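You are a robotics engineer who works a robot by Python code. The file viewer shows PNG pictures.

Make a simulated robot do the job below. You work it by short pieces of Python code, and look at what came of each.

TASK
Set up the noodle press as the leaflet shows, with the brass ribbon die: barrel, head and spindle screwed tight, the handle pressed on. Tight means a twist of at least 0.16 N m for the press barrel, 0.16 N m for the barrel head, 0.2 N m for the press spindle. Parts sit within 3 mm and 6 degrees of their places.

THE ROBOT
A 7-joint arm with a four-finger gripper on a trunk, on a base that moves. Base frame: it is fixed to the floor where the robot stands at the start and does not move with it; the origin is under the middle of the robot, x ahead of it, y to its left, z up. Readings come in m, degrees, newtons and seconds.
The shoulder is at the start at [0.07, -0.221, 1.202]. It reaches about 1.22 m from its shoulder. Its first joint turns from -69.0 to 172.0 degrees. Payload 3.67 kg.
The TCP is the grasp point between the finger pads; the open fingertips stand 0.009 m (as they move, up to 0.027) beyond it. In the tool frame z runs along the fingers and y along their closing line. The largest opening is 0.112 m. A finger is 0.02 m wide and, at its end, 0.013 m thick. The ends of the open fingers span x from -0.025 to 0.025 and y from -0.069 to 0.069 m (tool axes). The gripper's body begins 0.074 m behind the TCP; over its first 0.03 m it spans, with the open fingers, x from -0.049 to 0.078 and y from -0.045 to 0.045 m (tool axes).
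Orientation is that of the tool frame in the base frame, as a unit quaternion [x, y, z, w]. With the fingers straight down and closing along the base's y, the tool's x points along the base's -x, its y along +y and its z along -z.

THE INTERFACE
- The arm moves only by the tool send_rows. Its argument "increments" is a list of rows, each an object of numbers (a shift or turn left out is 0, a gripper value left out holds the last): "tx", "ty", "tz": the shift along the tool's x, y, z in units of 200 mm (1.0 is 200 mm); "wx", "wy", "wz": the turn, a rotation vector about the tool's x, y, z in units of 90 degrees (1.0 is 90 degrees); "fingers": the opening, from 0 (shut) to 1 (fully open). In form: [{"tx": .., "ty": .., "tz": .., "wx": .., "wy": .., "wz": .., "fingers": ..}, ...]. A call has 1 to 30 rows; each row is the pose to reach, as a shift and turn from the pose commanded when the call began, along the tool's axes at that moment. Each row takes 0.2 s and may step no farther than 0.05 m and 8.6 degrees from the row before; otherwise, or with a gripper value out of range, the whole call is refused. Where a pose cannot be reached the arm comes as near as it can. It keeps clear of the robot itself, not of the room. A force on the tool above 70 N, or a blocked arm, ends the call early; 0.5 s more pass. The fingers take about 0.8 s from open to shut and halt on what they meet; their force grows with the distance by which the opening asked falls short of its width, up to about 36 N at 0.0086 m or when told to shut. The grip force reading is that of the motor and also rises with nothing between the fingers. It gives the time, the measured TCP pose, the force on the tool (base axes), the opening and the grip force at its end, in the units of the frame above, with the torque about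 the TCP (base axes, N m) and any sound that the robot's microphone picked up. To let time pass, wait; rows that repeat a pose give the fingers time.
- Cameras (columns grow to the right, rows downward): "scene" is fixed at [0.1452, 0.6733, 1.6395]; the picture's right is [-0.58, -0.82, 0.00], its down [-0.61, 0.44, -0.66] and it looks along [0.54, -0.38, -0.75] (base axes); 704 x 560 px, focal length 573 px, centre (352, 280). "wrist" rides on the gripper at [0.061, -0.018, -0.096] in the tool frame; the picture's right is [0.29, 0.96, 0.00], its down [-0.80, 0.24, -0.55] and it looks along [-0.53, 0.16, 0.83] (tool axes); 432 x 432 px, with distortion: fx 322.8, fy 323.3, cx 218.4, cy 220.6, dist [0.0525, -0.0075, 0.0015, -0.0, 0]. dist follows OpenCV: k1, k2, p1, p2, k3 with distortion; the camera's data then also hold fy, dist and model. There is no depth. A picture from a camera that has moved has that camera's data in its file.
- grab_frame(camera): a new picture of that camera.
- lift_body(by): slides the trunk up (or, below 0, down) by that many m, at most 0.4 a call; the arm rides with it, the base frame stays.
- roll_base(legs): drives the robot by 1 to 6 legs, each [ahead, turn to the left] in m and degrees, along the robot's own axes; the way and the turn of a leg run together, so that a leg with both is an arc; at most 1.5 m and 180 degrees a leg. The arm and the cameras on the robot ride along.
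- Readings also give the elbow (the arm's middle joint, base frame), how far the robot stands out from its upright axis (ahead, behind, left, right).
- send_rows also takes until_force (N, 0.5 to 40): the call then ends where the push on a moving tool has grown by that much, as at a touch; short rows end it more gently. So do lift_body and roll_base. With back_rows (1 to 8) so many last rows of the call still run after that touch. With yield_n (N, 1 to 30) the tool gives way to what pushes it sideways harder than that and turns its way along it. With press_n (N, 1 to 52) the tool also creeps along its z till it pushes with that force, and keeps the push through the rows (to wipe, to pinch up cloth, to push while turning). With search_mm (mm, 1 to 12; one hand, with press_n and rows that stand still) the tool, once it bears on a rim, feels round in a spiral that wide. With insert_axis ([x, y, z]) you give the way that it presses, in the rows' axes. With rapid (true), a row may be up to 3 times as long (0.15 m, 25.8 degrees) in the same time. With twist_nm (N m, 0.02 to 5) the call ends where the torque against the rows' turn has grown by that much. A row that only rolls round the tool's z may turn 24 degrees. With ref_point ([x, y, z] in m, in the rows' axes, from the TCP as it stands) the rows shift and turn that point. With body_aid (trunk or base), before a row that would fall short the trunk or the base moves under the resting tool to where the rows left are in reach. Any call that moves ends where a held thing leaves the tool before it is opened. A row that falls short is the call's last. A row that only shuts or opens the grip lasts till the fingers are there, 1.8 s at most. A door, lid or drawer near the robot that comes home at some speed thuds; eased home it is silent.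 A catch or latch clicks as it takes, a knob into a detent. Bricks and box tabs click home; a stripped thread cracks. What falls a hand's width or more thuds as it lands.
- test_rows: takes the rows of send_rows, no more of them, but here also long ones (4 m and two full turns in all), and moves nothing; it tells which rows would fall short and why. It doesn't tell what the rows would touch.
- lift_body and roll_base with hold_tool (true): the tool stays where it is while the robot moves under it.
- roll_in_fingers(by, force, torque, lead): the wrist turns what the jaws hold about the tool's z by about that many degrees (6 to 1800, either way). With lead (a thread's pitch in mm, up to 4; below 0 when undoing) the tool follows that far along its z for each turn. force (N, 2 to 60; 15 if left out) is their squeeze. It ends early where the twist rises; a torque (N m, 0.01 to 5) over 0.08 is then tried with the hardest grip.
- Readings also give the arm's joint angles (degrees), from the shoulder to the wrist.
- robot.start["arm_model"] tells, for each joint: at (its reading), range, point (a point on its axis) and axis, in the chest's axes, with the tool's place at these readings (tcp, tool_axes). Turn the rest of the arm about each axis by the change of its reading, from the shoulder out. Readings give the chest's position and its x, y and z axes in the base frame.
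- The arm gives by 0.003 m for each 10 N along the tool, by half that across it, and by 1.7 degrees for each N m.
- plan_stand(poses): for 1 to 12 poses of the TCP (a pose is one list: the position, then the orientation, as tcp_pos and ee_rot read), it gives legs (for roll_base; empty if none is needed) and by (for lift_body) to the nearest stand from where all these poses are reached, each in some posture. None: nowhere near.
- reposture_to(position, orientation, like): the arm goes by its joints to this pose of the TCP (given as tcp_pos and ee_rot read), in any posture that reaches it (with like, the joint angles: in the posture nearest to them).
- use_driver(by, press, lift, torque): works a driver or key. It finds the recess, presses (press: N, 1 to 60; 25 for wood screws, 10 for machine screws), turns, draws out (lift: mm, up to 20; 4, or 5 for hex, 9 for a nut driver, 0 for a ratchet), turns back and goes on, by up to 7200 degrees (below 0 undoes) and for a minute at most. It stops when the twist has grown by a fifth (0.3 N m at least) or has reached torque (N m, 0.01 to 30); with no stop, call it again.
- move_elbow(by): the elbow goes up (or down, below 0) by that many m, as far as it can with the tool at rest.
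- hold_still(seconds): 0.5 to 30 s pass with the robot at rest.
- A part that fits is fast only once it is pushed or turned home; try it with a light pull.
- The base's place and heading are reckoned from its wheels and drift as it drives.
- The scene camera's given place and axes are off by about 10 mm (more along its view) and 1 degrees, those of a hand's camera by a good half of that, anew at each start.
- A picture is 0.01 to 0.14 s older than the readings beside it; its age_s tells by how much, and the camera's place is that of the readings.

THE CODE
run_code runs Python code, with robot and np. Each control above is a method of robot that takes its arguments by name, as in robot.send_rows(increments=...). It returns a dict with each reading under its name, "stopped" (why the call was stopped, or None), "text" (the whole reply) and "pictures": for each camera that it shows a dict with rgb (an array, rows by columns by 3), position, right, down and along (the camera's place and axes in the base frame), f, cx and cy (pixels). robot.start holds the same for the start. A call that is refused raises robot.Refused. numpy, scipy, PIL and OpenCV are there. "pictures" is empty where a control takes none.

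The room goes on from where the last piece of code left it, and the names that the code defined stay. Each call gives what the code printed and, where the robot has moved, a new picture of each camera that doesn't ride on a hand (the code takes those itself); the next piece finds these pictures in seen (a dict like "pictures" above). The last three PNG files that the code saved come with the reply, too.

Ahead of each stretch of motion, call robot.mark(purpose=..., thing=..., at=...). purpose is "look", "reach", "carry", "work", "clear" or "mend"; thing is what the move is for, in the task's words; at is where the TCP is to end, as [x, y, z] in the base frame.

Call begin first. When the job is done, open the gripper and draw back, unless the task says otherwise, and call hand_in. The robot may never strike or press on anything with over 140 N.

Request:
begin()

```text
The code runs in /workdir/runs/start0.
t: 0.0
tcp_pos: [0.6085, -0.1837, 1.0715]
ee_rot: [0.0, 1.0, 0.0, 0.0]
contact_force: [-0.5, 0.0, 0.2]
torque: [0.0, 0.0, 0.0]
grip_width: 0.112
grip_force: 0.1
joint angles: [155.8, 8.6, 10.4, 122.3, -20.4, -36.7, 22.7]
elbow: [0.3143, -0.2945, 1.6563]
trunk travel left (down, up): [-0.65, 0.19]
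robot x, y, heading: [0.0005, -0.0002, 0.0]
stands out: [0.677, 0.28, 0.3, 0.365]
chest position: [-0.0006, -0.0, 1.2024]
chest axes: [[1.0, 0.0, -0.0001], [0.0, 1.0, 0.0003], [0.0001, -0.0003, 1.0]]
at 0 s; pictures: scene
```

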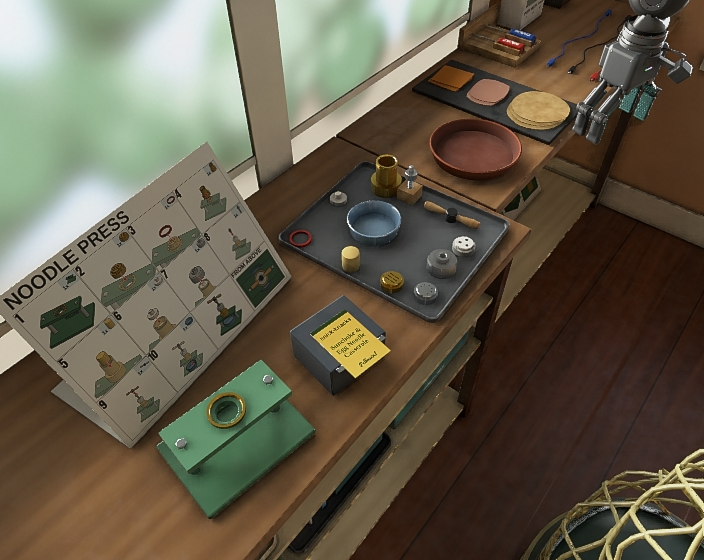

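```python
from PIL import Image
import cv2, json
print({k:(v if k!='pictures' else list(v)) for k,v in robot.start.items()})
sc=robot.start['pictures']['scene']
print({k:v for k,v in sc.items() if k!='rgb'})
def crop(rgb,box,s,name):
    im=Image.fromarray(rgb).crop(box); im=im.resize((int(im.width*s),int(im.height*s)),Image.LANCZOS); im.save(name)
crop(sc['rgb'],(0,130,310,460),4,'leaf.png')
crop(sc['rgb'],(270,130,530,330),5,'tray.png')
w=robot.grab_frame(camera='wrist')
print(w.keys())
print(w['text'] if 'text' in w else '')
```

```text
{'stopped': None, 'text': 't: 0.0\ntcp_pos: [0.6085, -0.1837, 1.0715]\nee_rot: [0.0, 1.0, 0.0, 0.0]\ncontact_force: [-0.5, 0.0, 0.2]\ntorque: [0.0, 0.0, 0.0]\ngrip_width: 0.112\ngrip_force: 0.1\njoint angles: [155.8, 8.6, 10.4, 122.3, -20.4, -36.7, 22.7]\nelbow: [0.3143, -0.2945, 1.6563]\ntrunk travel left (down, up): [-0.65, 0.19]\nrobot x, y, heading: [0.0005, -0.0002, 0.0]\nstands out: [0.677, 0.28, 0.3, 0.365]\nchest position: [-0.0006, -0.0, 1.2024]\nchest axes: [[1.0, 0.0, -0.0001], [0.0, 1.0, 0.0003], [0.0001, -0.0003, 1.0]]', 't': 0.0, 'tcp_pos': [0.6085, -0.1837, 1.0715], 'ee_rot': [0.0, 1.0, 0.0, 0.0], 'contact_force': [-0.5, 0.0, 0.2], 'torque': [0.0, 0.0, 0.0], 'grip_width': 0.112, 'grip_force': 0.1, 'joint angles': [155.8, 8.6, 10.4, 122.3, -20.4, -36.7, 22.7], 'elbow': [0.3143, -0.2945, 1.6563], 'trunk travel left (down, up)': [-0.65, 0.19], 'robot x, y, heading': [0.0005, -0.0002, 0.0], 'stands out': [0.677, 0.28, 0.3, 0.365], 'chest position': [-0.0006, -0.0, 1.2024], 'chest axes': [[1.0, 0.0, -0.0001], [0.0, 1.0, 0.0003], [0.0001, -0.0003, 1.0]], 'pictures': ['scene', 'wrist'], 'arm_model': {'at': [155.81, 8.63, 10.41, 122.33, -20.44, -36.67, 22.73], 'range': [[-66.0, 170.0], [-23.0, 147.0], [-147.0, 147.0], [2.0, 144.0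], [-164.0, 164.0], [-115.0, 115.0], [-172.0, 172.0]], 'point': [[0.0698, -0.1358, 0.0001], [0.0698, -0.2211, 0.0002], [0.133, -0.2445, 0.1409], [0.3136, -0.2925, 0.4553], [0.4285, -0.2582, 0.3526], [0.6084, -0.1828, 0.0909], [0.6084, -0.1828, 0.0359]], 'axis': [[0.0, -1.0, 0.0003], [0.9122, -0.0001, -0.4097], [0.405, -0.1498, 0.9019], [-0.1043, 0.9725, 0.2084], [0.5509, 0.2309, -0.8019], [0.3869, -0.9221, 0.0002], [0.0002, -0.0002, -1.0]], 'slides': [False, False, False, False, False, False, False], 'tcp': [0.6084, -0.1828, -0.1306], 'tool_axes': [[-1.0, -0.0006, -0.0002], [-0.0006, 1.0, -0.0002], [0.0002, -0.0002, -1.0]]}}
{'position': array([0.1452, 0.6733, 1.6395]), 'right': array([-0.5784, -0.8157,  0.    ]), 'down': array([-0.6149,  0.4361, -0.657 ]), 'along': array([ 0.536 , -0.3801, -0.7539]), 'f': 573.0, 'cx': 352.0, 'cy': 280.0, 'age_s': 0.052}
dict_keys(['stopped', 'text', 'taken', 'pictures'])
taken
at 0 s; pictures: leaf.png, tray.png
```

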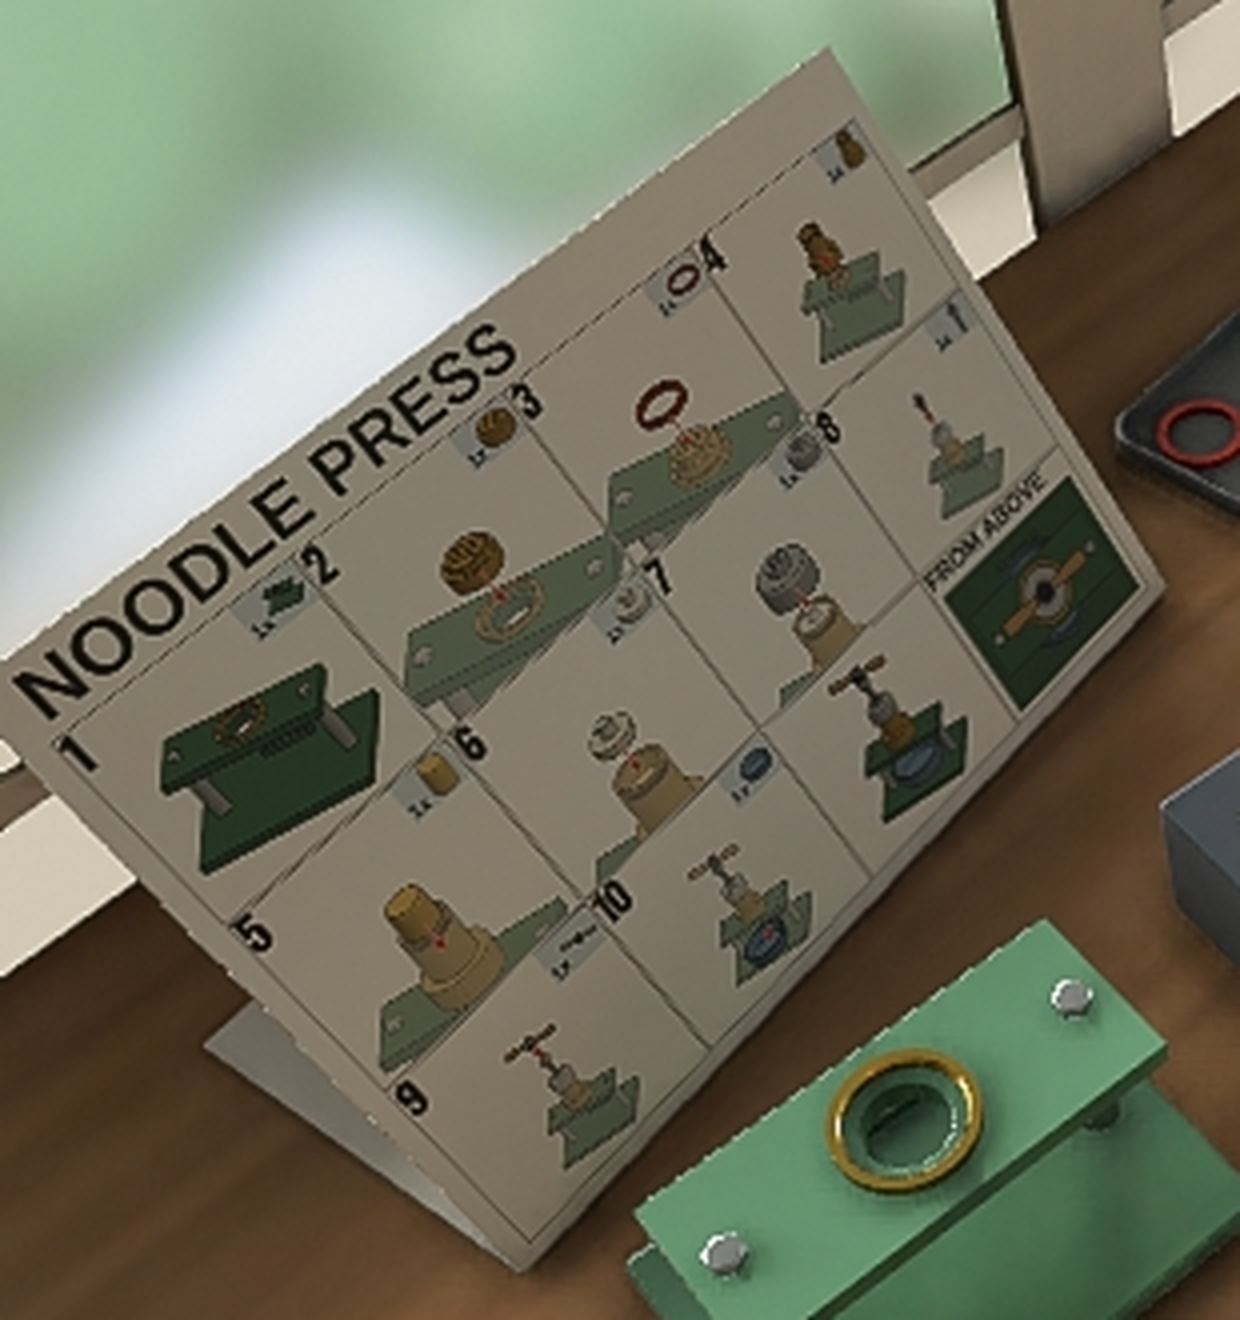

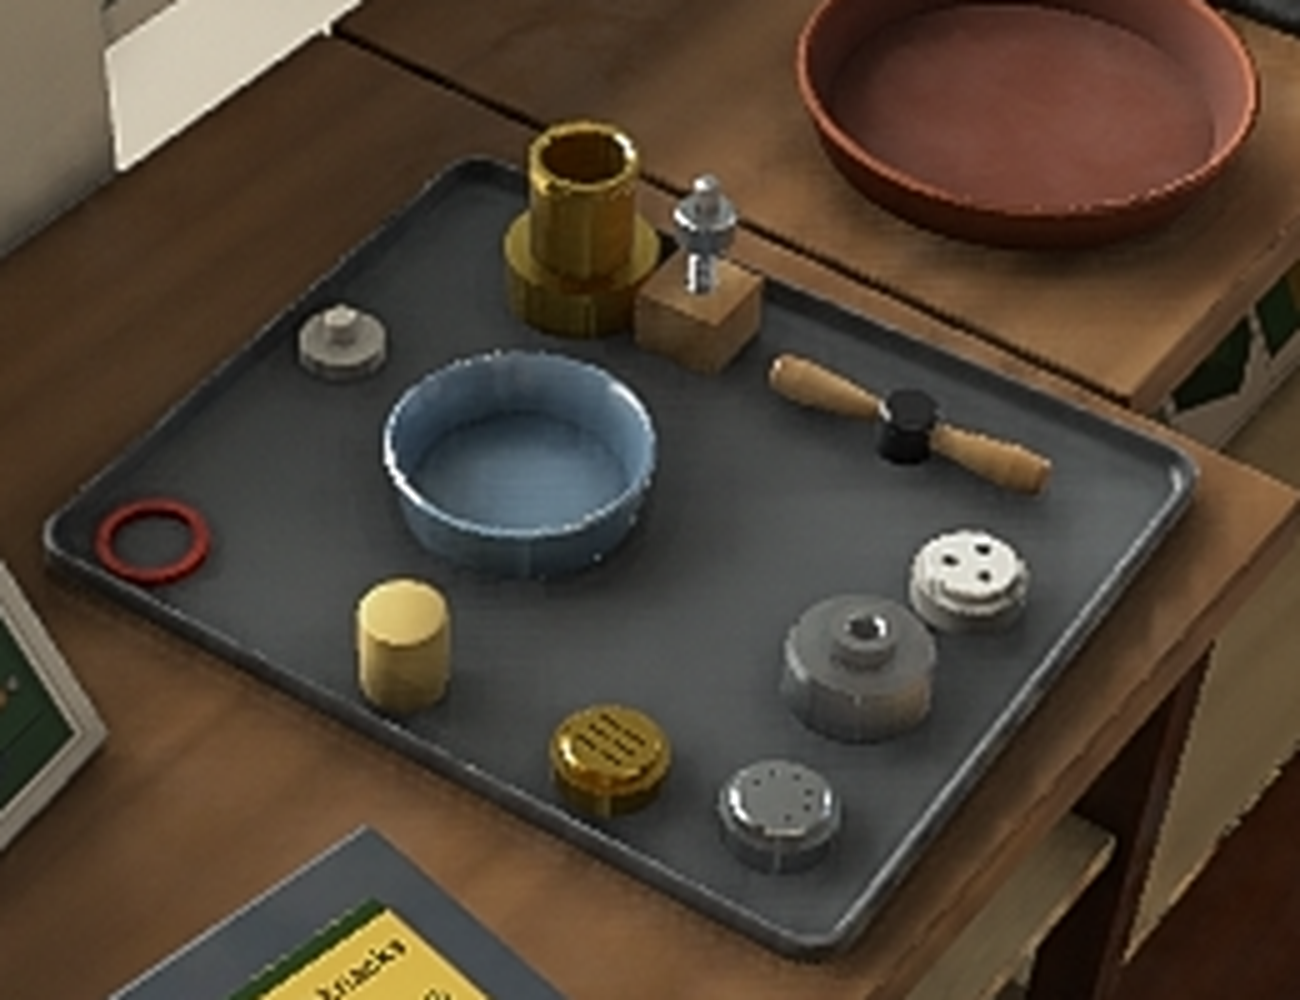

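```python
wp=w['pictures']['wrist']
print({k:v for k,v in wp.items() if k!='rgb'})
Image.fromarray(wp['rgb']).resize((864,864),Image.LANCZOS).save('w.png')
src=np.float32([[-6,298],[207.5,141.5],[291.5,279],[132,447.5]])
dst=np.float32([[0,0],[1600,0],[1600,1200],[0,1200]])
H=cv2.getPerspectiveTransform(src,dst)
ims=[robot.grab_frame(camera='scene')['pictures']['scene']['rgb'].astype(np.float32) for i in range(4)]
print(np.std(ims,axis=0).mean())
avg=np.mean(ims,axis=0)
r=cv2.warpPerspective(avg,H,(1600,1200),flags=cv2.INTER_CUBIC)
Image.fromarray(np.clip(r*1.5,0,255).astype(np.uint8)).save('leaf.png')
crop(sc['rgb'],(140,340,330,530),6,'stand.png')
```

```text
{'position': array([ 0.5481, -0.2   ,  1.1682]), 'right': array([-0.2888,  0.9573, -0.0011]), 'down': array([0.7975, 0.2412, 0.553 ]), 'along': array([ 0.5296,  0.1589, -0.8332]), 'f': 322.8, 'cx': 218.4, 'cy': 220.6, 'fy': 323.3, 'dist': array([ 0.0525, -0.0075,  0.0015, -0.    ,  0.    ]), 'model': 'radial', 'age_s': 0.043}
0.6023838
at 0 s; pictures: w.png, leaf.png, stand.png
```

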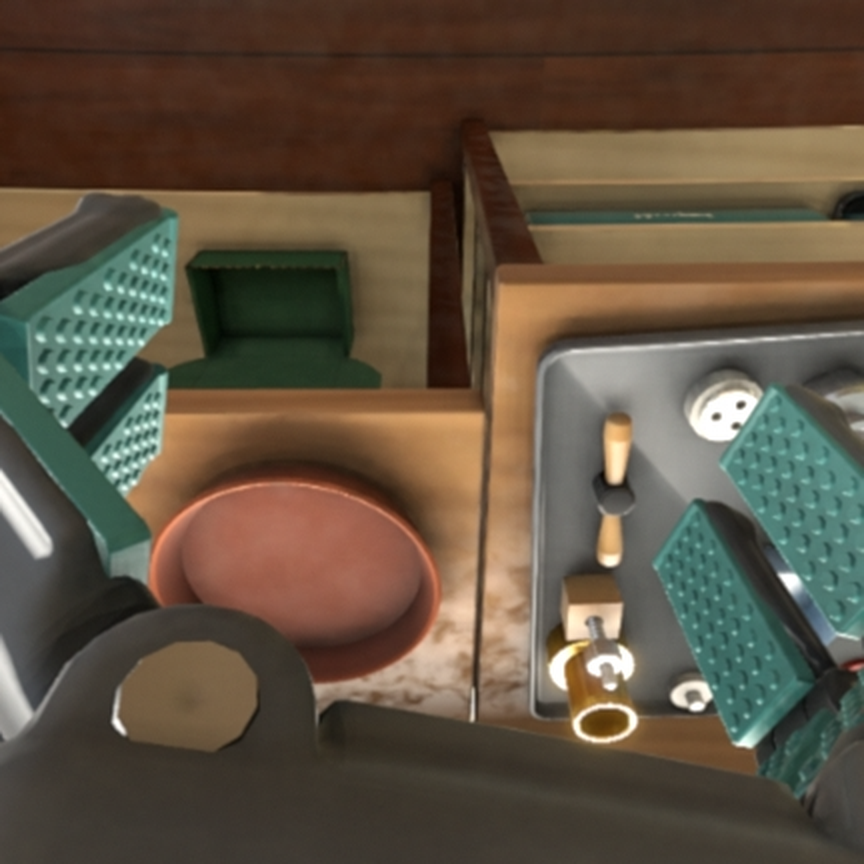

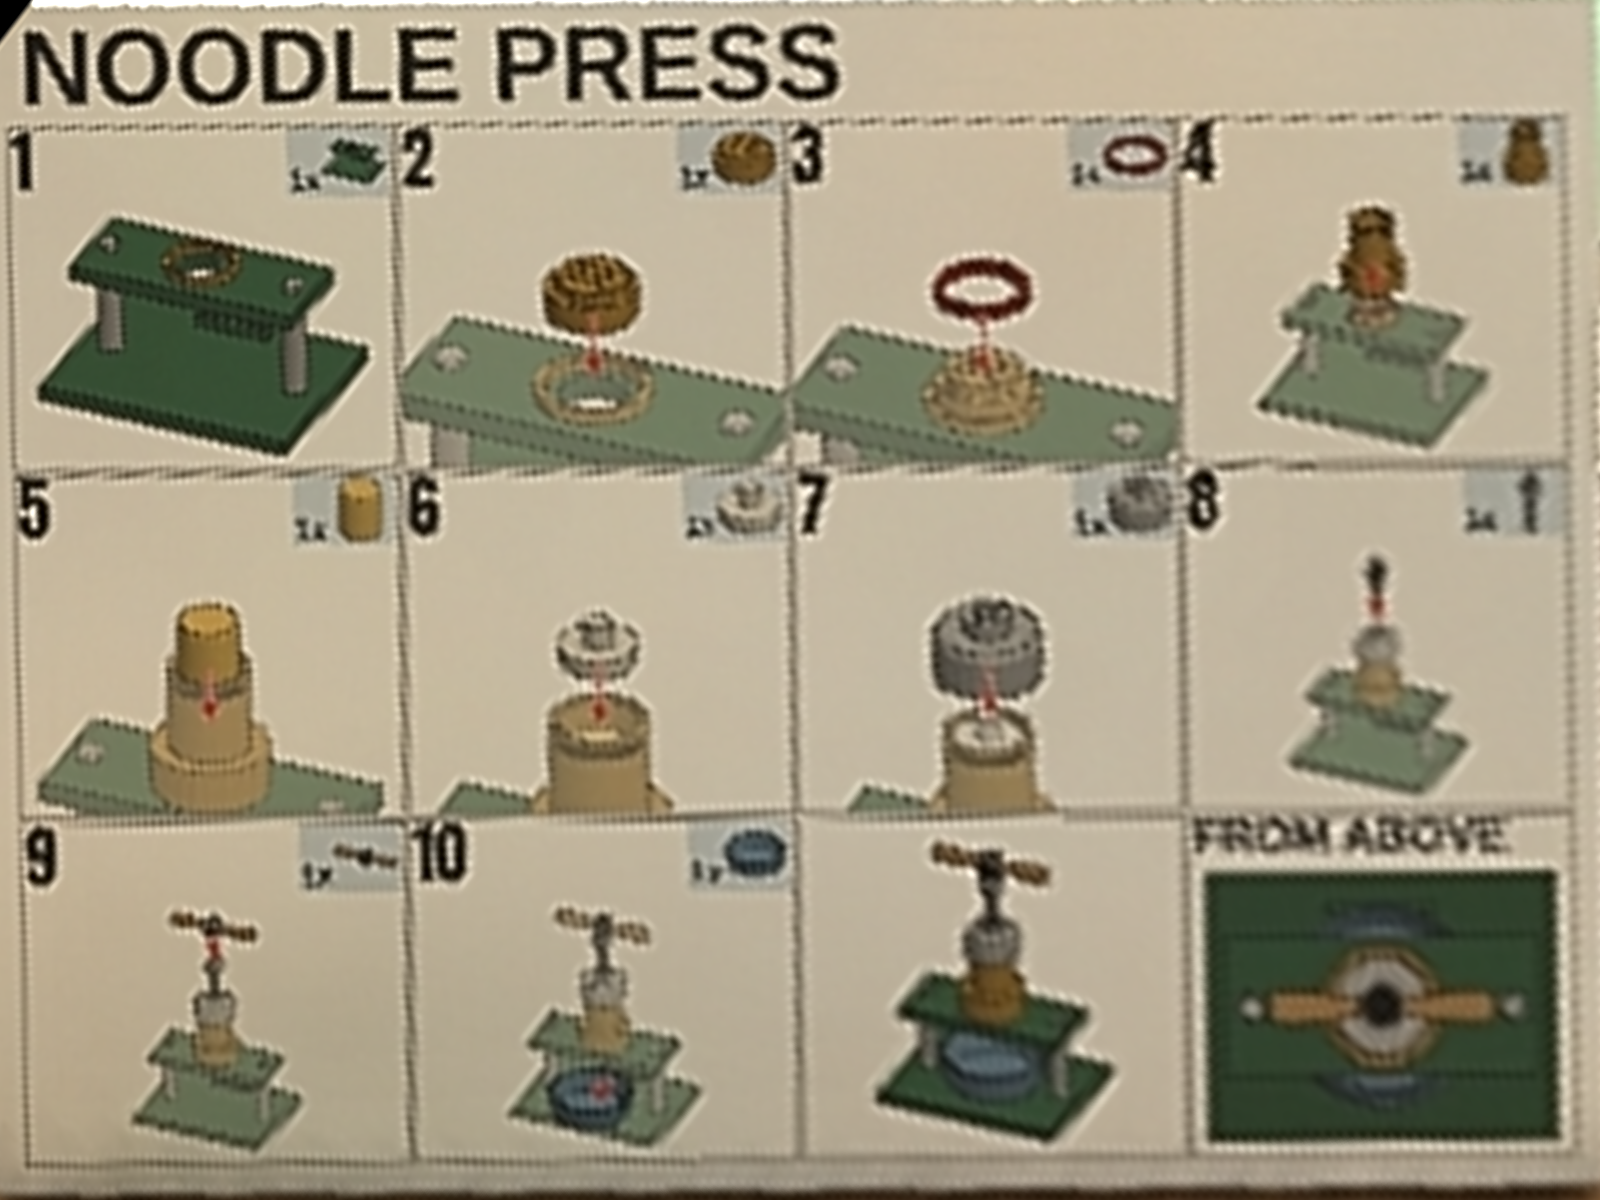

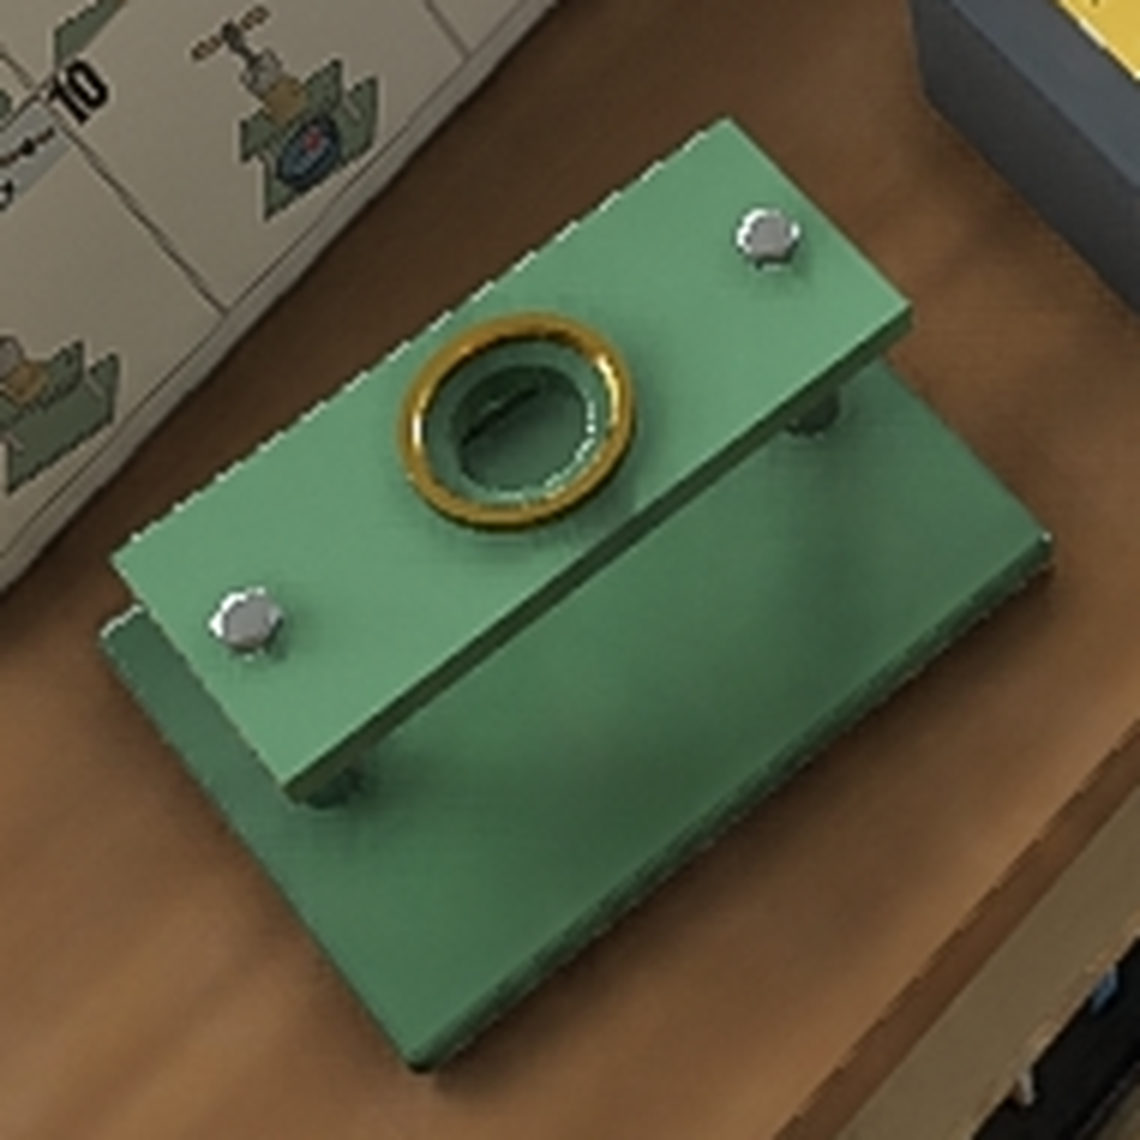

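```python
from scipy.spatial.transform import Rotation as Rot, Slerp
from scipy.optimize import least_squares
np.set_printoptions(precision=4,suppress=True,linewidth=150)
def camR(c): 
    return np.array([c['right'],c['down'],c['along']]).T
def ray(c,u,v):
    if 'dist' in c:
        K=np.array([[c['f'],0,c['cx']],[0,c['fy'],c['cy']],[0,0,1]])
        p=cv2.undistortPoints(np.array([[[u,v]]],float),K,np.array(c['dist'],float))[0,0]
    else: p=[(u-c['cx'])/c['f'],(v-c['cy'])/c['f']]
    d=camR(c)@np.array([p[0],p[1],1.]); return np.array(c['position']),d/np.linalg.norm(d)
def proj(c,P):
    P=np.atleast_2d(P); q=(P-np.array(c['position']))@camR(c)
    x=q[:,0]/q[:,2]; y=q[:,1]/q[:,2]
    if 'dist' in c:
        k1,k2,p1,p2,k3=c['dist']; r2=x*x+y*y; f=1+k1*r2+k2*r2*r2+k3*r2**3
        x,y=x*f+2*p1*x*y+p2*(r2+2*x*x), y*f+p1*(r2+2*y*y)+2*p2*x*y
    return np.c_[c['f']*x+c['cx'],c.get('fy',c['f'])*y+c['cy']]
def onz(c,u,v,z):
    o,d=ray(c,u,v); return o+d*(z-o[2])/d[2]
def tri(obs):
    A=np.zeros((3,3));b=np.zeros(3);rs=[]
    for c,u,v in obs:
        o,d=ray(c,u,v); M=np.eye(3)-np.outer(d,d);A+=M;b+=M@o;rs.append((o,M))
    P=np.linalg.solve(A,b); return P,np.array([np.linalg.norm(M@(P-o)) for o,M in rs])
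def T(x,y): return (270+x/5-0.5,130+y/5-0.5)
def W(x,y): return (x/2-0.5,y/2-0.5)
pts={'hub':(T(908,410),W(617,501)),'spindle':(T(706,183),W(610,682)),'barreltop':(T(585,153),W(605,722)),'white':(T(968,562),W(722,412)),'piston':(T(341,315),W(697,705)),'corner':(T(1298,492),W(498,280)),
'h1':(T(1045,476),W(618,420)),'h2':(T(775,370),W(609,562))}
for k,(a,b) in pts.items(): print(k,*tri([(sc,*a),(wp,*b)]))
```

```text
hub [ 0.7616 -0.0132  0.8346] [0.0073 0.0073]
spindle [0.8647 0.0141 0.8958] [0.0035 0.0035]
barreltop [0.9174 0.0363 0.8875] [0.0027 0.0027]
white [0.6862 0.0218 0.8259] [0.0073 0.0073]
piston [0.9455 0.1449 0.8322] [0.0032 0.0032]
corner [ 0.651  -0.1331  0.8073] [0.0095 0.0095]
h1 [ 0.7059 -0.0372  0.8283] [0.0094 0.0094]
h2 [0.8186 0.0095 0.8274] [0.007 0.007]
at 0 s; pictures: none, as the robot has not moved
```

```python
def S(x,y): return (140+x/6-0.5,340+y/6-0.5)
zt=0.81
for k,p,z in [('die',T(610,745),zt+.018),('steeldie',T(779,800),zt+.018),('head',T(865,628),zt+.04),('dough',T(403,610),zt+.04),('ring',T(153,540),zt+.006),('bowl',T(520,443),zt+.04),('piston',T(341,315),zt+.02),('barrel',T(585,153),zt+.075),('spindle',T(706,183),zt+.085),('hub',T(908,410),zt+.02),
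 ('base1',S(420,1058),zt+.012),('base2',S(1050,540),zt+.012),('base3',S(100,632),zt+.012),
 ('br1',S(287,787),zt+.08),('br2',S(910,305),zt+.08),('br3',S(725,118),zt+.08),('br4',S(112,558),zt+.08),('collar',S(518,418),zt+.09),('bolt1',S(247,620),zt+.085),('bolt2',S(768,235),zt+.085),
 ('leafL',(132,447),zt),('leafR',(291,279),zt),('tableedge1',(529,229),zt),('tableedge2',(260,540),zt),('box1',(332,394),zt),('box2',(290,330),zt+.05),('box3',(345,295),zt+.05),('box4',(390,350),zt+.05)]:
    print(k,onz(sc,*p,z))
for k,a,b,z in [('die',T(550,755),T(671,755),zt+.01),('ring',T(95,540),T(211,540),zt+.004),('dough',T(356,612),T(450,612),zt+.04),('head',T(782,660),T(937,660),zt+.028),('barreltop',T(530,160),T(640,160),zt+.075),('barrelbase',T(504,250),T(662,250),zt+.03),('piston',T(298,340),T(387,340),zt+.01),('bowl',T(383,445),T(657,445),zt+.04),('collar',S(400,430),S(636,410),zt+.09),('collarin',S(422,430),S(612,410),zt+.09)]:
    print(k,np.linalg.norm(onz(sc,*a,z)-onz(sc,*b,z)))
q0=[0,1,0,0]
print(robot.plan_stand(poses=[[0.75,0.5,0.95]+q0,[0.95,0.3,0.82]+q0,[0.92,0.03,0.85]+q0,[0.72,0.5,1.1]+q0]))
```

```text
die [0.6822 0.2013 0.828 ]
steeldie [0.6246 0.1669 0.828 ]
head [0.6583 0.0987 0.85  ]
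dough [0.7675 0.2364 0.85  ]
ring [0.8856 0.2779 0.816 ]
bowl [0.8165 0.144  0.85  ]
piston [0.9433 0.1452 0.83  ]
barrel [0.9161 0.0363 0.885 ]
spindle [0.8606 0.0159 0.895 ]
hub [ 0.7559 -0.0139  0.83  ]
base1 [0.4858 0.6751 0.822 ]
base2 [0.5105 0.4852 0.822 ]
base3 [0.6279 0.6942 0.822 ]
br1 [0.5287 0.6729 0.89  ]
br2 [0.553  0.4949 0.89  ]
br3 [0.6275 0.5053 0.89  ]
br4 [0.6036 0.6829 0.89  ]
collar [0.5754 0.5895 0.9   ]
bolt1 [0.568  0.6636 0.895 ]
bolt2 [0.5878 0.5147 0.895 ]
leafL [0.6531 0.7261 0.81  ]
leafR [0.8049 0.3493 0.81  ]
tableedge1 [ 0.6367 -0.1269  0.81  ]
tableedge2 [0.4211 0.6329 0.81  ]
box1 [0.552  0.4249 0.81  ]
box2 [0.6688 0.4294 0.86  ]
box3 [0.6779 0.3107 0.86  ]
box4 [0.54   0.3173 0.86  ]
die 0.04587192292394671
ring 0.04739559247583721
dough 0.03589148536825668
head 0.059179686870860046
barreltop 0.04687055309823236
barrelbase 0.06903312914230796
piston 0.038610781058613916
bowl 0.11048267893347366
collar 0.055738815611909784
collarin 0.044834903563824344
{'stopped': None, 'text': 'legs: [[0.0, 45.0], [0.2121, 0.0], [0.0, -30.0]]\nby: 0.0', 'legs': [[0.0, 45.0], [0.2121, 0.0], [0.0, -30.0]], 'by': 0.0, 'pictures': {}}
at 0 s; pictures: scene
```

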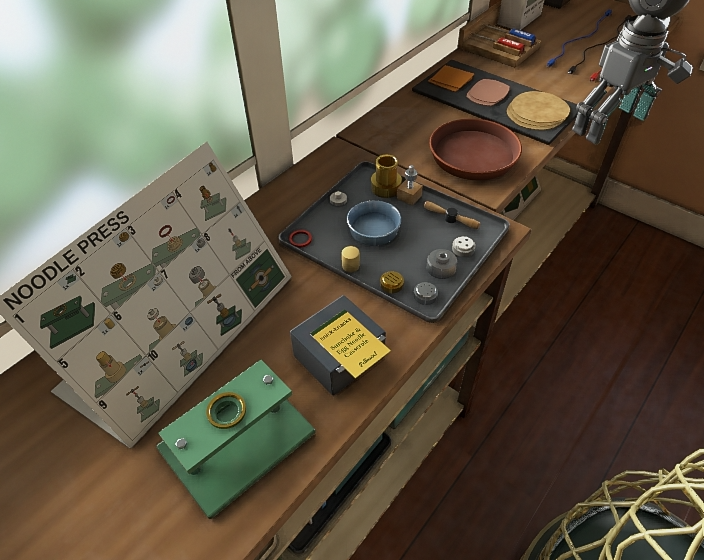

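```python
crop(sc['rgb'],(480,400,704,560),5,'br.png')
for z in (0,0.3,0.6,0.9,1.2): print(z,onz(sc,640,505,z),onz(sc,530,555,z),onz(sc,700,452,z))
am=robot.start['arm_model']
JP=np.array(am['point']);JA=np.array(am['axis']);JA/=np.linalg.norm(JA,axis=1)[:,None];J0=np.array(am['at']);JR=np.array(am['range'])
def fk(q):
    R=np.eye(3);p=np.zeros(3);pts=[]
    for i in range(7):
        Ri=Rot.from_rotvec(JA[i]*np.radians(q[i]-J0[i])).as_matrix()
        pts.append(R@JP[i]+p)
        p=R@(JP[i]-Ri@JP[i])+p;R=R@Ri
    return R@np.array(am['tcp'])+p,R@np.array(am['tool_axes']).T,pts
def Rz(a): return Rot.from_euler('z',a,degrees=True).as_matrix()
R0=Rot.from_quat([0,1,0,0]).as_matrix()
def ik(P,R,base,q0,hz=1.2024):
    Pb=Rz(-base[2])@(np.array(P)-[base[0],base[1],hz]);Rb=Rz(-base[2])@R
    def f(q):
        p,r,_=fk(q); return np.r_[(p-Pb)*1000,Rot.from_matrix(Rb.T@r).as_rotvec()*300,(q-q0)*0.01]
    s=least_squares(f,np.clip(q0,JR[:,0]+1,JR[:,1]-1),bounds=(JR[:,0],JR[:,1]));return s.x,np.linalg.norm(s.fun[:6])
tg={'die':[.682,.2,.84],'ring':[.886,.278,.84],'piston':[.943,.145,.84],'barrel':[.916,.036,.88],'head':[.658,.1,.85],'hub':[.756,-.014,.84],'stand':[.575,.59,.92],'standhi':[.575,.59,1.13]}
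for base in [(0,0,45),(0.09,0.037,45),(0.07,0.035,55),(0.15,0.15,15),(0.08,0.25,20)]:
    print(base)
    for k,P in tg.items():
        q,e=ik(P,Rz(20)@R0,base,J0); print('  ',k,q.round(0),round(e,1))
```

```text
0 [ 0.1514 -0.3294  0.    ] [ 0.2391  0.0229 -0.    ] [ 0.1454 -0.6102  0.    ]
0.3 [ 0.1503 -0.1459  0.3   ] [0.2219 0.1419 0.3   ] [ 0.1454 -0.3753  0.3   ]
0.6 [0.1491 0.0376 0.6   ] [0.2047 0.2609 0.6   ] [ 0.1454 -0.1405  0.6   ]
0.9 [0.148 0.221 0.9  ] [0.1875 0.3799 0.9   ] [0.1453 0.0944 0.9   ]
1.2 [0.1469 0.4045 1.2   ] [0.1704 0.4989 1.2   ] [0.1453 0.3292 1.2   ]
(0, 0, 45)
   die [132.  13.  -6. 117. -18. -15.  29.] 0.0
   ring [121.  21.   1.  84. -19. -37.  23.] 0.0
   piston [124.  32.  -3.  84. -23. -38.  15.] 0.0
   barrel [136.  37. -13.  95. -27. -35.  12.] 0.0
   head [137.  17. -13. 127. -21.  -8.  25.] 0.0
   hub [140.  31. -22. 118. -29. -15.  16.] 0.0
   stand [126. -11.  14.  84.  -7. -42.  47.] 0.0
   standhi [140.  -8.  17.  82.  -5. -58.  46.] 0.0
(0.09, 0.037, 45)
   die [135.   8.  -6. 130. -15.  -4.  30.] 0.0
   ring [127.  18.  -3. 100. -20. -27.  27.] 0.0
   piston [131.  30.  -9. 100. -25. -28.  19.] 0.0
   barrel [143.  34. -20. 110. -29. -26.  14.] 0.0
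   head [138.  13. -15. 139. -18.   3.  24.] 0.0
   hub [142.  28. -28. 131. -29.  -4.  15.] 0.0
   stand [133. -15.  16.  97.  -4. -34.  50.] 0.0
   standhi [148. -10.  20.  95.  -3. -52.  49.] 0.0
(0.07, 0.035, 55)
   die [137.  18. -17. 132. -17.  -3.  27.] 0.0
   ring [132.  28. -12. 102. -21. -26.  25.] 0.0
   piston [138.  39. -21. 101. -26. -27.  17.] 0.0
   barrel [151.  41. -34. 110. -29. -26.  11.] 0.0
   head [141.  22. -27. 140. -21.   4.  21.] 0.0
   hub [149.  36. -42. 131. -31.  -4.  13.] 0.0
   stand [133.  -6.   9. 102.  -4. -32.  49.] 0.0
   standhi [150.  -3.  11. 100.  -4. -50.  49.] 0.0
(0.15, 0.15, 15)
   die [135. -10.  12. 129. -17.  -5.  28.] 0.0
   ring [125.  -3.  14.  99. -21. -28.  24.] 0.0
   piston [125.   8.   9.  98. -26. -29.  16.] 0.0
   barrel [132.  16.   3. 107. -30. -28.  12.] 0.0
   head [136.  -5.   4. 138. -21.   2.  22.] 0.0
   hub [135.  11.  -6. 128. -32.  -6.  14.] 0.0
   stand [132. -23.  47.  99. -36. -38.  72.] 0.0
   standhi [157. -23.  46.  97.  -2. -51.  46.] 0.0
(0.08, 0.25, 20)
   die [134.   5.  -1. 129. -25.  -6.  20.] 0.0
   ring [125.  11.   7.  98. -25. -29.  17.] 0.0
   piston [125.  22.   3.  93. -29. -33.   8.] 0.0
   barrel [133.  30.  -4.  99. -33. -33.   3.] 0.0
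   head [137.  12. -11. 134. -30.  -2.  14.] 0.0
   hub [138.  28. -16. 121. -39. -14.   7.] 0.0
   stand [141. -22.  29. 110.  -7. -27.  42.] 0.0
   standhi [157. -12.  35. 108.  -5. -47.  40.] 0.0
at 0 s; pictures: br.png
```

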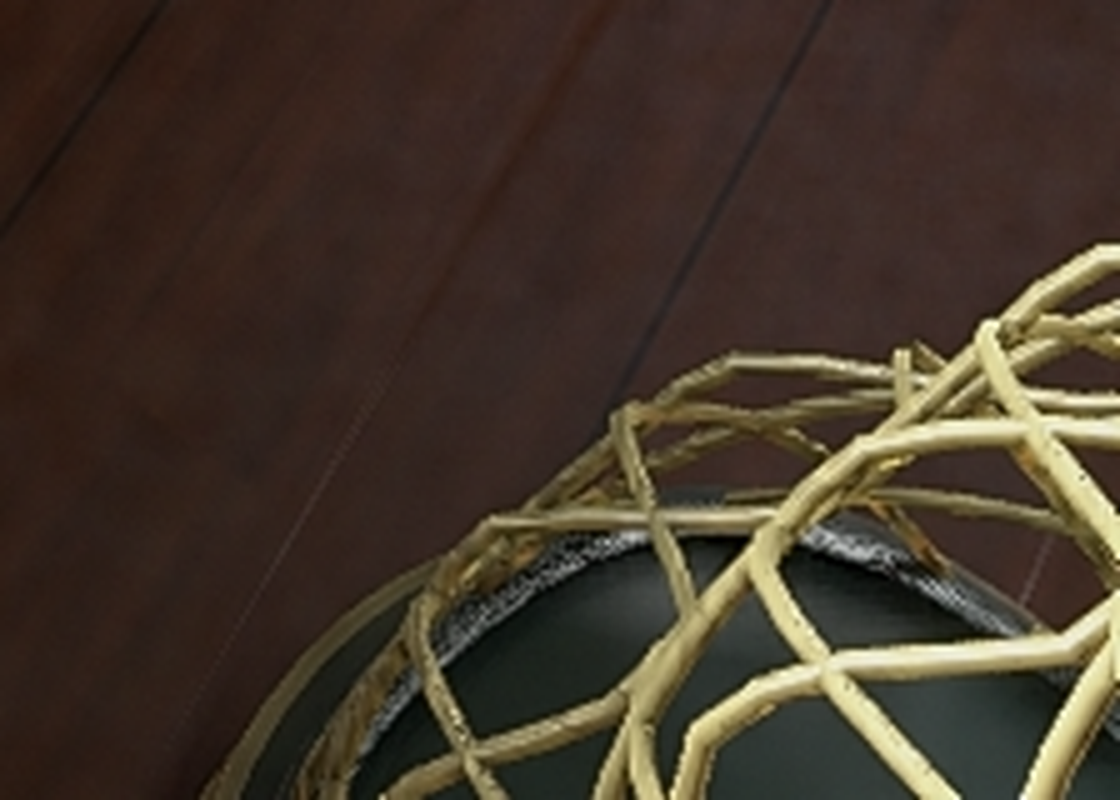

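```python
LOG=[]; PICS={}
def show(r):
    print({k:r[k] for k in ('t','stopped','tcp_pos','ee_rot','contact_force','torque','grip_width','grip_force','joint angles') if k in r})
    ex=[l for l in r['text'].split('\n') if l.split(':')[0] not in ('t','tcp_pos','ee_rot','contact_force','torque','grip_width','grip_force','joint angles','elbow','trunk travel left (down, up)','robot x, y, heading','stands out','chest position','chest axes')]
    if ex: print(ex)
last=robot.start
def snap(name,s=2,save=True):
    c=robot.grab_frame(camera='wrist')['pictures']['wrist']
    c=dict(c); c['tcp']=np.array(last['tcp_pos']); c['q']=np.array(last['ee_rot']); c['w']=last['grip_width']; PICS[name]=c
    if save: Image.fromarray(c['rgb']).resize((432*s,432*s),Image.LANCZOS).save(name+'.png')
    return c
snap('p0',save=False)
robot.mark(purpose='reach',thing='brass ribbon die',at=[0.532,0.348,1.07])
last=robot.roll_base(legs=[[0,50]]); print(last['text'])
c=snap('p1',3)
```

```text
t: 2.8
tcp_pos: [0.5217, 0.3634, 1.0697]
ee_rot: [-0.435, 0.9, -0.001, 0.0]
contact_force: [0.3, 0.3, 0.3]
torque: [0.03, 0.01, 0.0]
grip_width: 0.112
grip_force: 0.1
joint angles: [155.8, 8.6, 10.4, 122.3, -20.4, -36.6, 22.7]
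elbow: [0.4262, 0.0649, 1.6574]
trunk travel left (down, up): [-0.65, 0.19]
robot x, y, heading: [-0.0024, 0.0001, 51.6]
stands out: [0.677, 0.28, 0.3, 0.365]
chest position: [-0.0002, -0.0, 1.2024]
chest axes: [[0.621, 0.7838, -0.0001], [-0.7838, 0.621, 0.0005], [0.0005, -0.0003, 1.0]]
at 3 s; pictures: scene, p1.png
```

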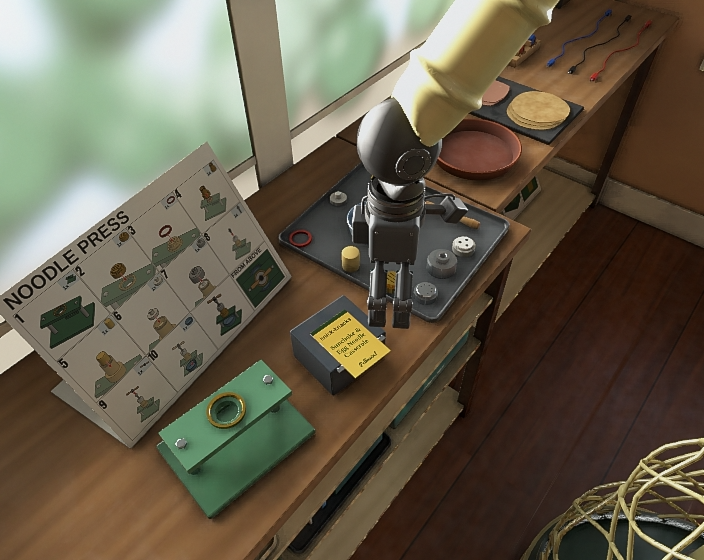

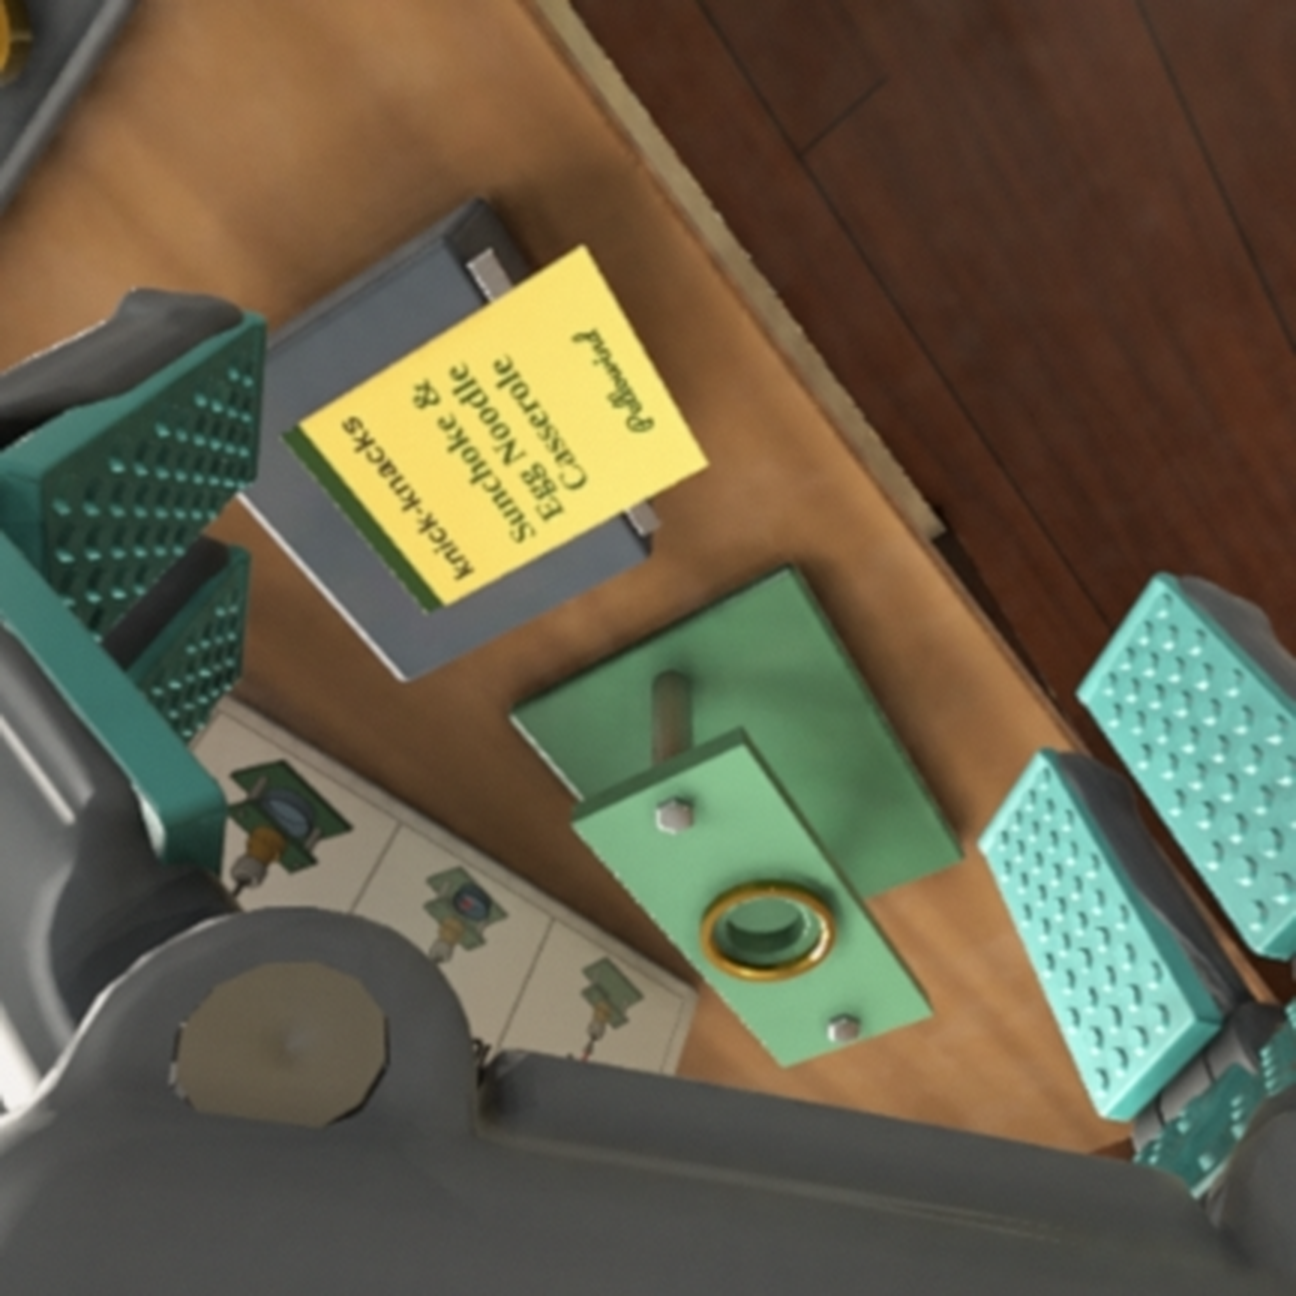

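```python
def toolcam(c):
    Rt=Rot.from_quat(c['q']).as_matrix(); return Rt.T@(np.array(c['position'])-c['tcp']),Rt.T@camR(c)
for n in ('p0','p1'): print(toolcam(PICS[n]))
tc_p,tc_R=toolcam(PICS['p0']); tc_R=Rot.from_matrix(tc_R).as_matrix()
def mkcam(p,R):
    return dict(position=p,right=R[:,0],down=R[:,1],along=R[:,2],f=322.8,fy=323.3,cx=218.4,cy=220.6,dist=wp['dist'])
def W3(x,y): return (x/3-0.5,y/3-0.5)
tips=np.array([[.025,-.056,.009],[.005,-.056,.009],[-.005,-.056,.009],[-.025,-.056,.009],[.025,.056,.009],[.005,.056,.009],[-.005,.056,.009],[-.025,.056,.009]])
tpx=np.array([W3(*p) for p in [(266,318),(256,480),(249,552),(240,675),(1160,575),(1078,695),(1042,751),(979,846)]])
print(proj(mkcam(tc_p,tc_R),tips)-tpx)
st={'base2':(S(1050,540),W3(792,567)),'base1':(S(420,1058),W3(964,855)),'br1':(S(287,787),W3(932,1015)),'br2':(S(910,305),W3(745,741)),'br3':(S(725,118),W3(573,826)),'br4':(S(112,558),W3(786,1066)),'bolt1':(S(247,620),W3(844,1029)),'bolt2':(S(768,235),W3(675,817)),'collar':(S(518,418),W3(768,932))}
for k,(a,b) in st.items(): print(k,*tri([(sc,*a),(c,*b)]))
def zoom(c,box,s,name,grid=None):
    im=cv2.resize(c['rgb'][box[1]:box[3],box[0]:box[2]],None,fx=s,fy=s,interpolation=cv2.INTER_CUBIC); Image.fromarray(im).save(name)
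zoom(c,(30,80,130,260),7,'fl.png'); zoom(c,(310,170,432,390),6,'fr.png')
zoom(c,(160,175,330,365),7,'st.png')
```

```text
(array([ 0.0604, -0.0163, -0.0967]), array([[ 0.2888, -0.7975, -0.5296],
       [ 0.9573,  0.2412,  0.1589],
       [ 0.0011, -0.553 ,  0.8332]]))
(array([ 0.0598, -0.0189, -0.0971]), array([[ 0.2889, -0.7967, -0.5308],
       [ 0.9572,  0.24  ,  0.1609],
       [-0.0009, -0.5545,  0.8321]]))
[[-27.0849 -15.0074]
 [-25.1446  -9.0816]
 [-23.5555  -7.4008]
 [-22.0804  -3.5688]
 [ -4.4187  -5.8049]
 [ -5.698   -2.4523]
 [ -6.1474  -2.0904]
 [ -7.1337   0.1136]]
base2 [0.5121 0.4885 0.8287] [0.0047 0.0047]
base1 [0.4855 0.6752 0.8236] [0.0004 0.0004]
br1 [0.5208 0.6729 0.9058] [0.0002 0.0002]
br2 [0.5437 0.5007 0.9119] [0.0024 0.0024]
br3 [0.6116 0.5113 0.9167] [0.0011 0.0011]
br4 [0.5898 0.6823 0.9087] [0.002 0.002]
bolt1 [0.558  0.6636 0.9105] [0.0011 0.0011]
bolt2 [0.5765 0.5196 0.9172] [0.0017 0.0017]
collar [0.5672 0.5911 0.914 ] [0.0001 0.0001]
at 3 s; pictures: fl.png, fr.png, st.png
```

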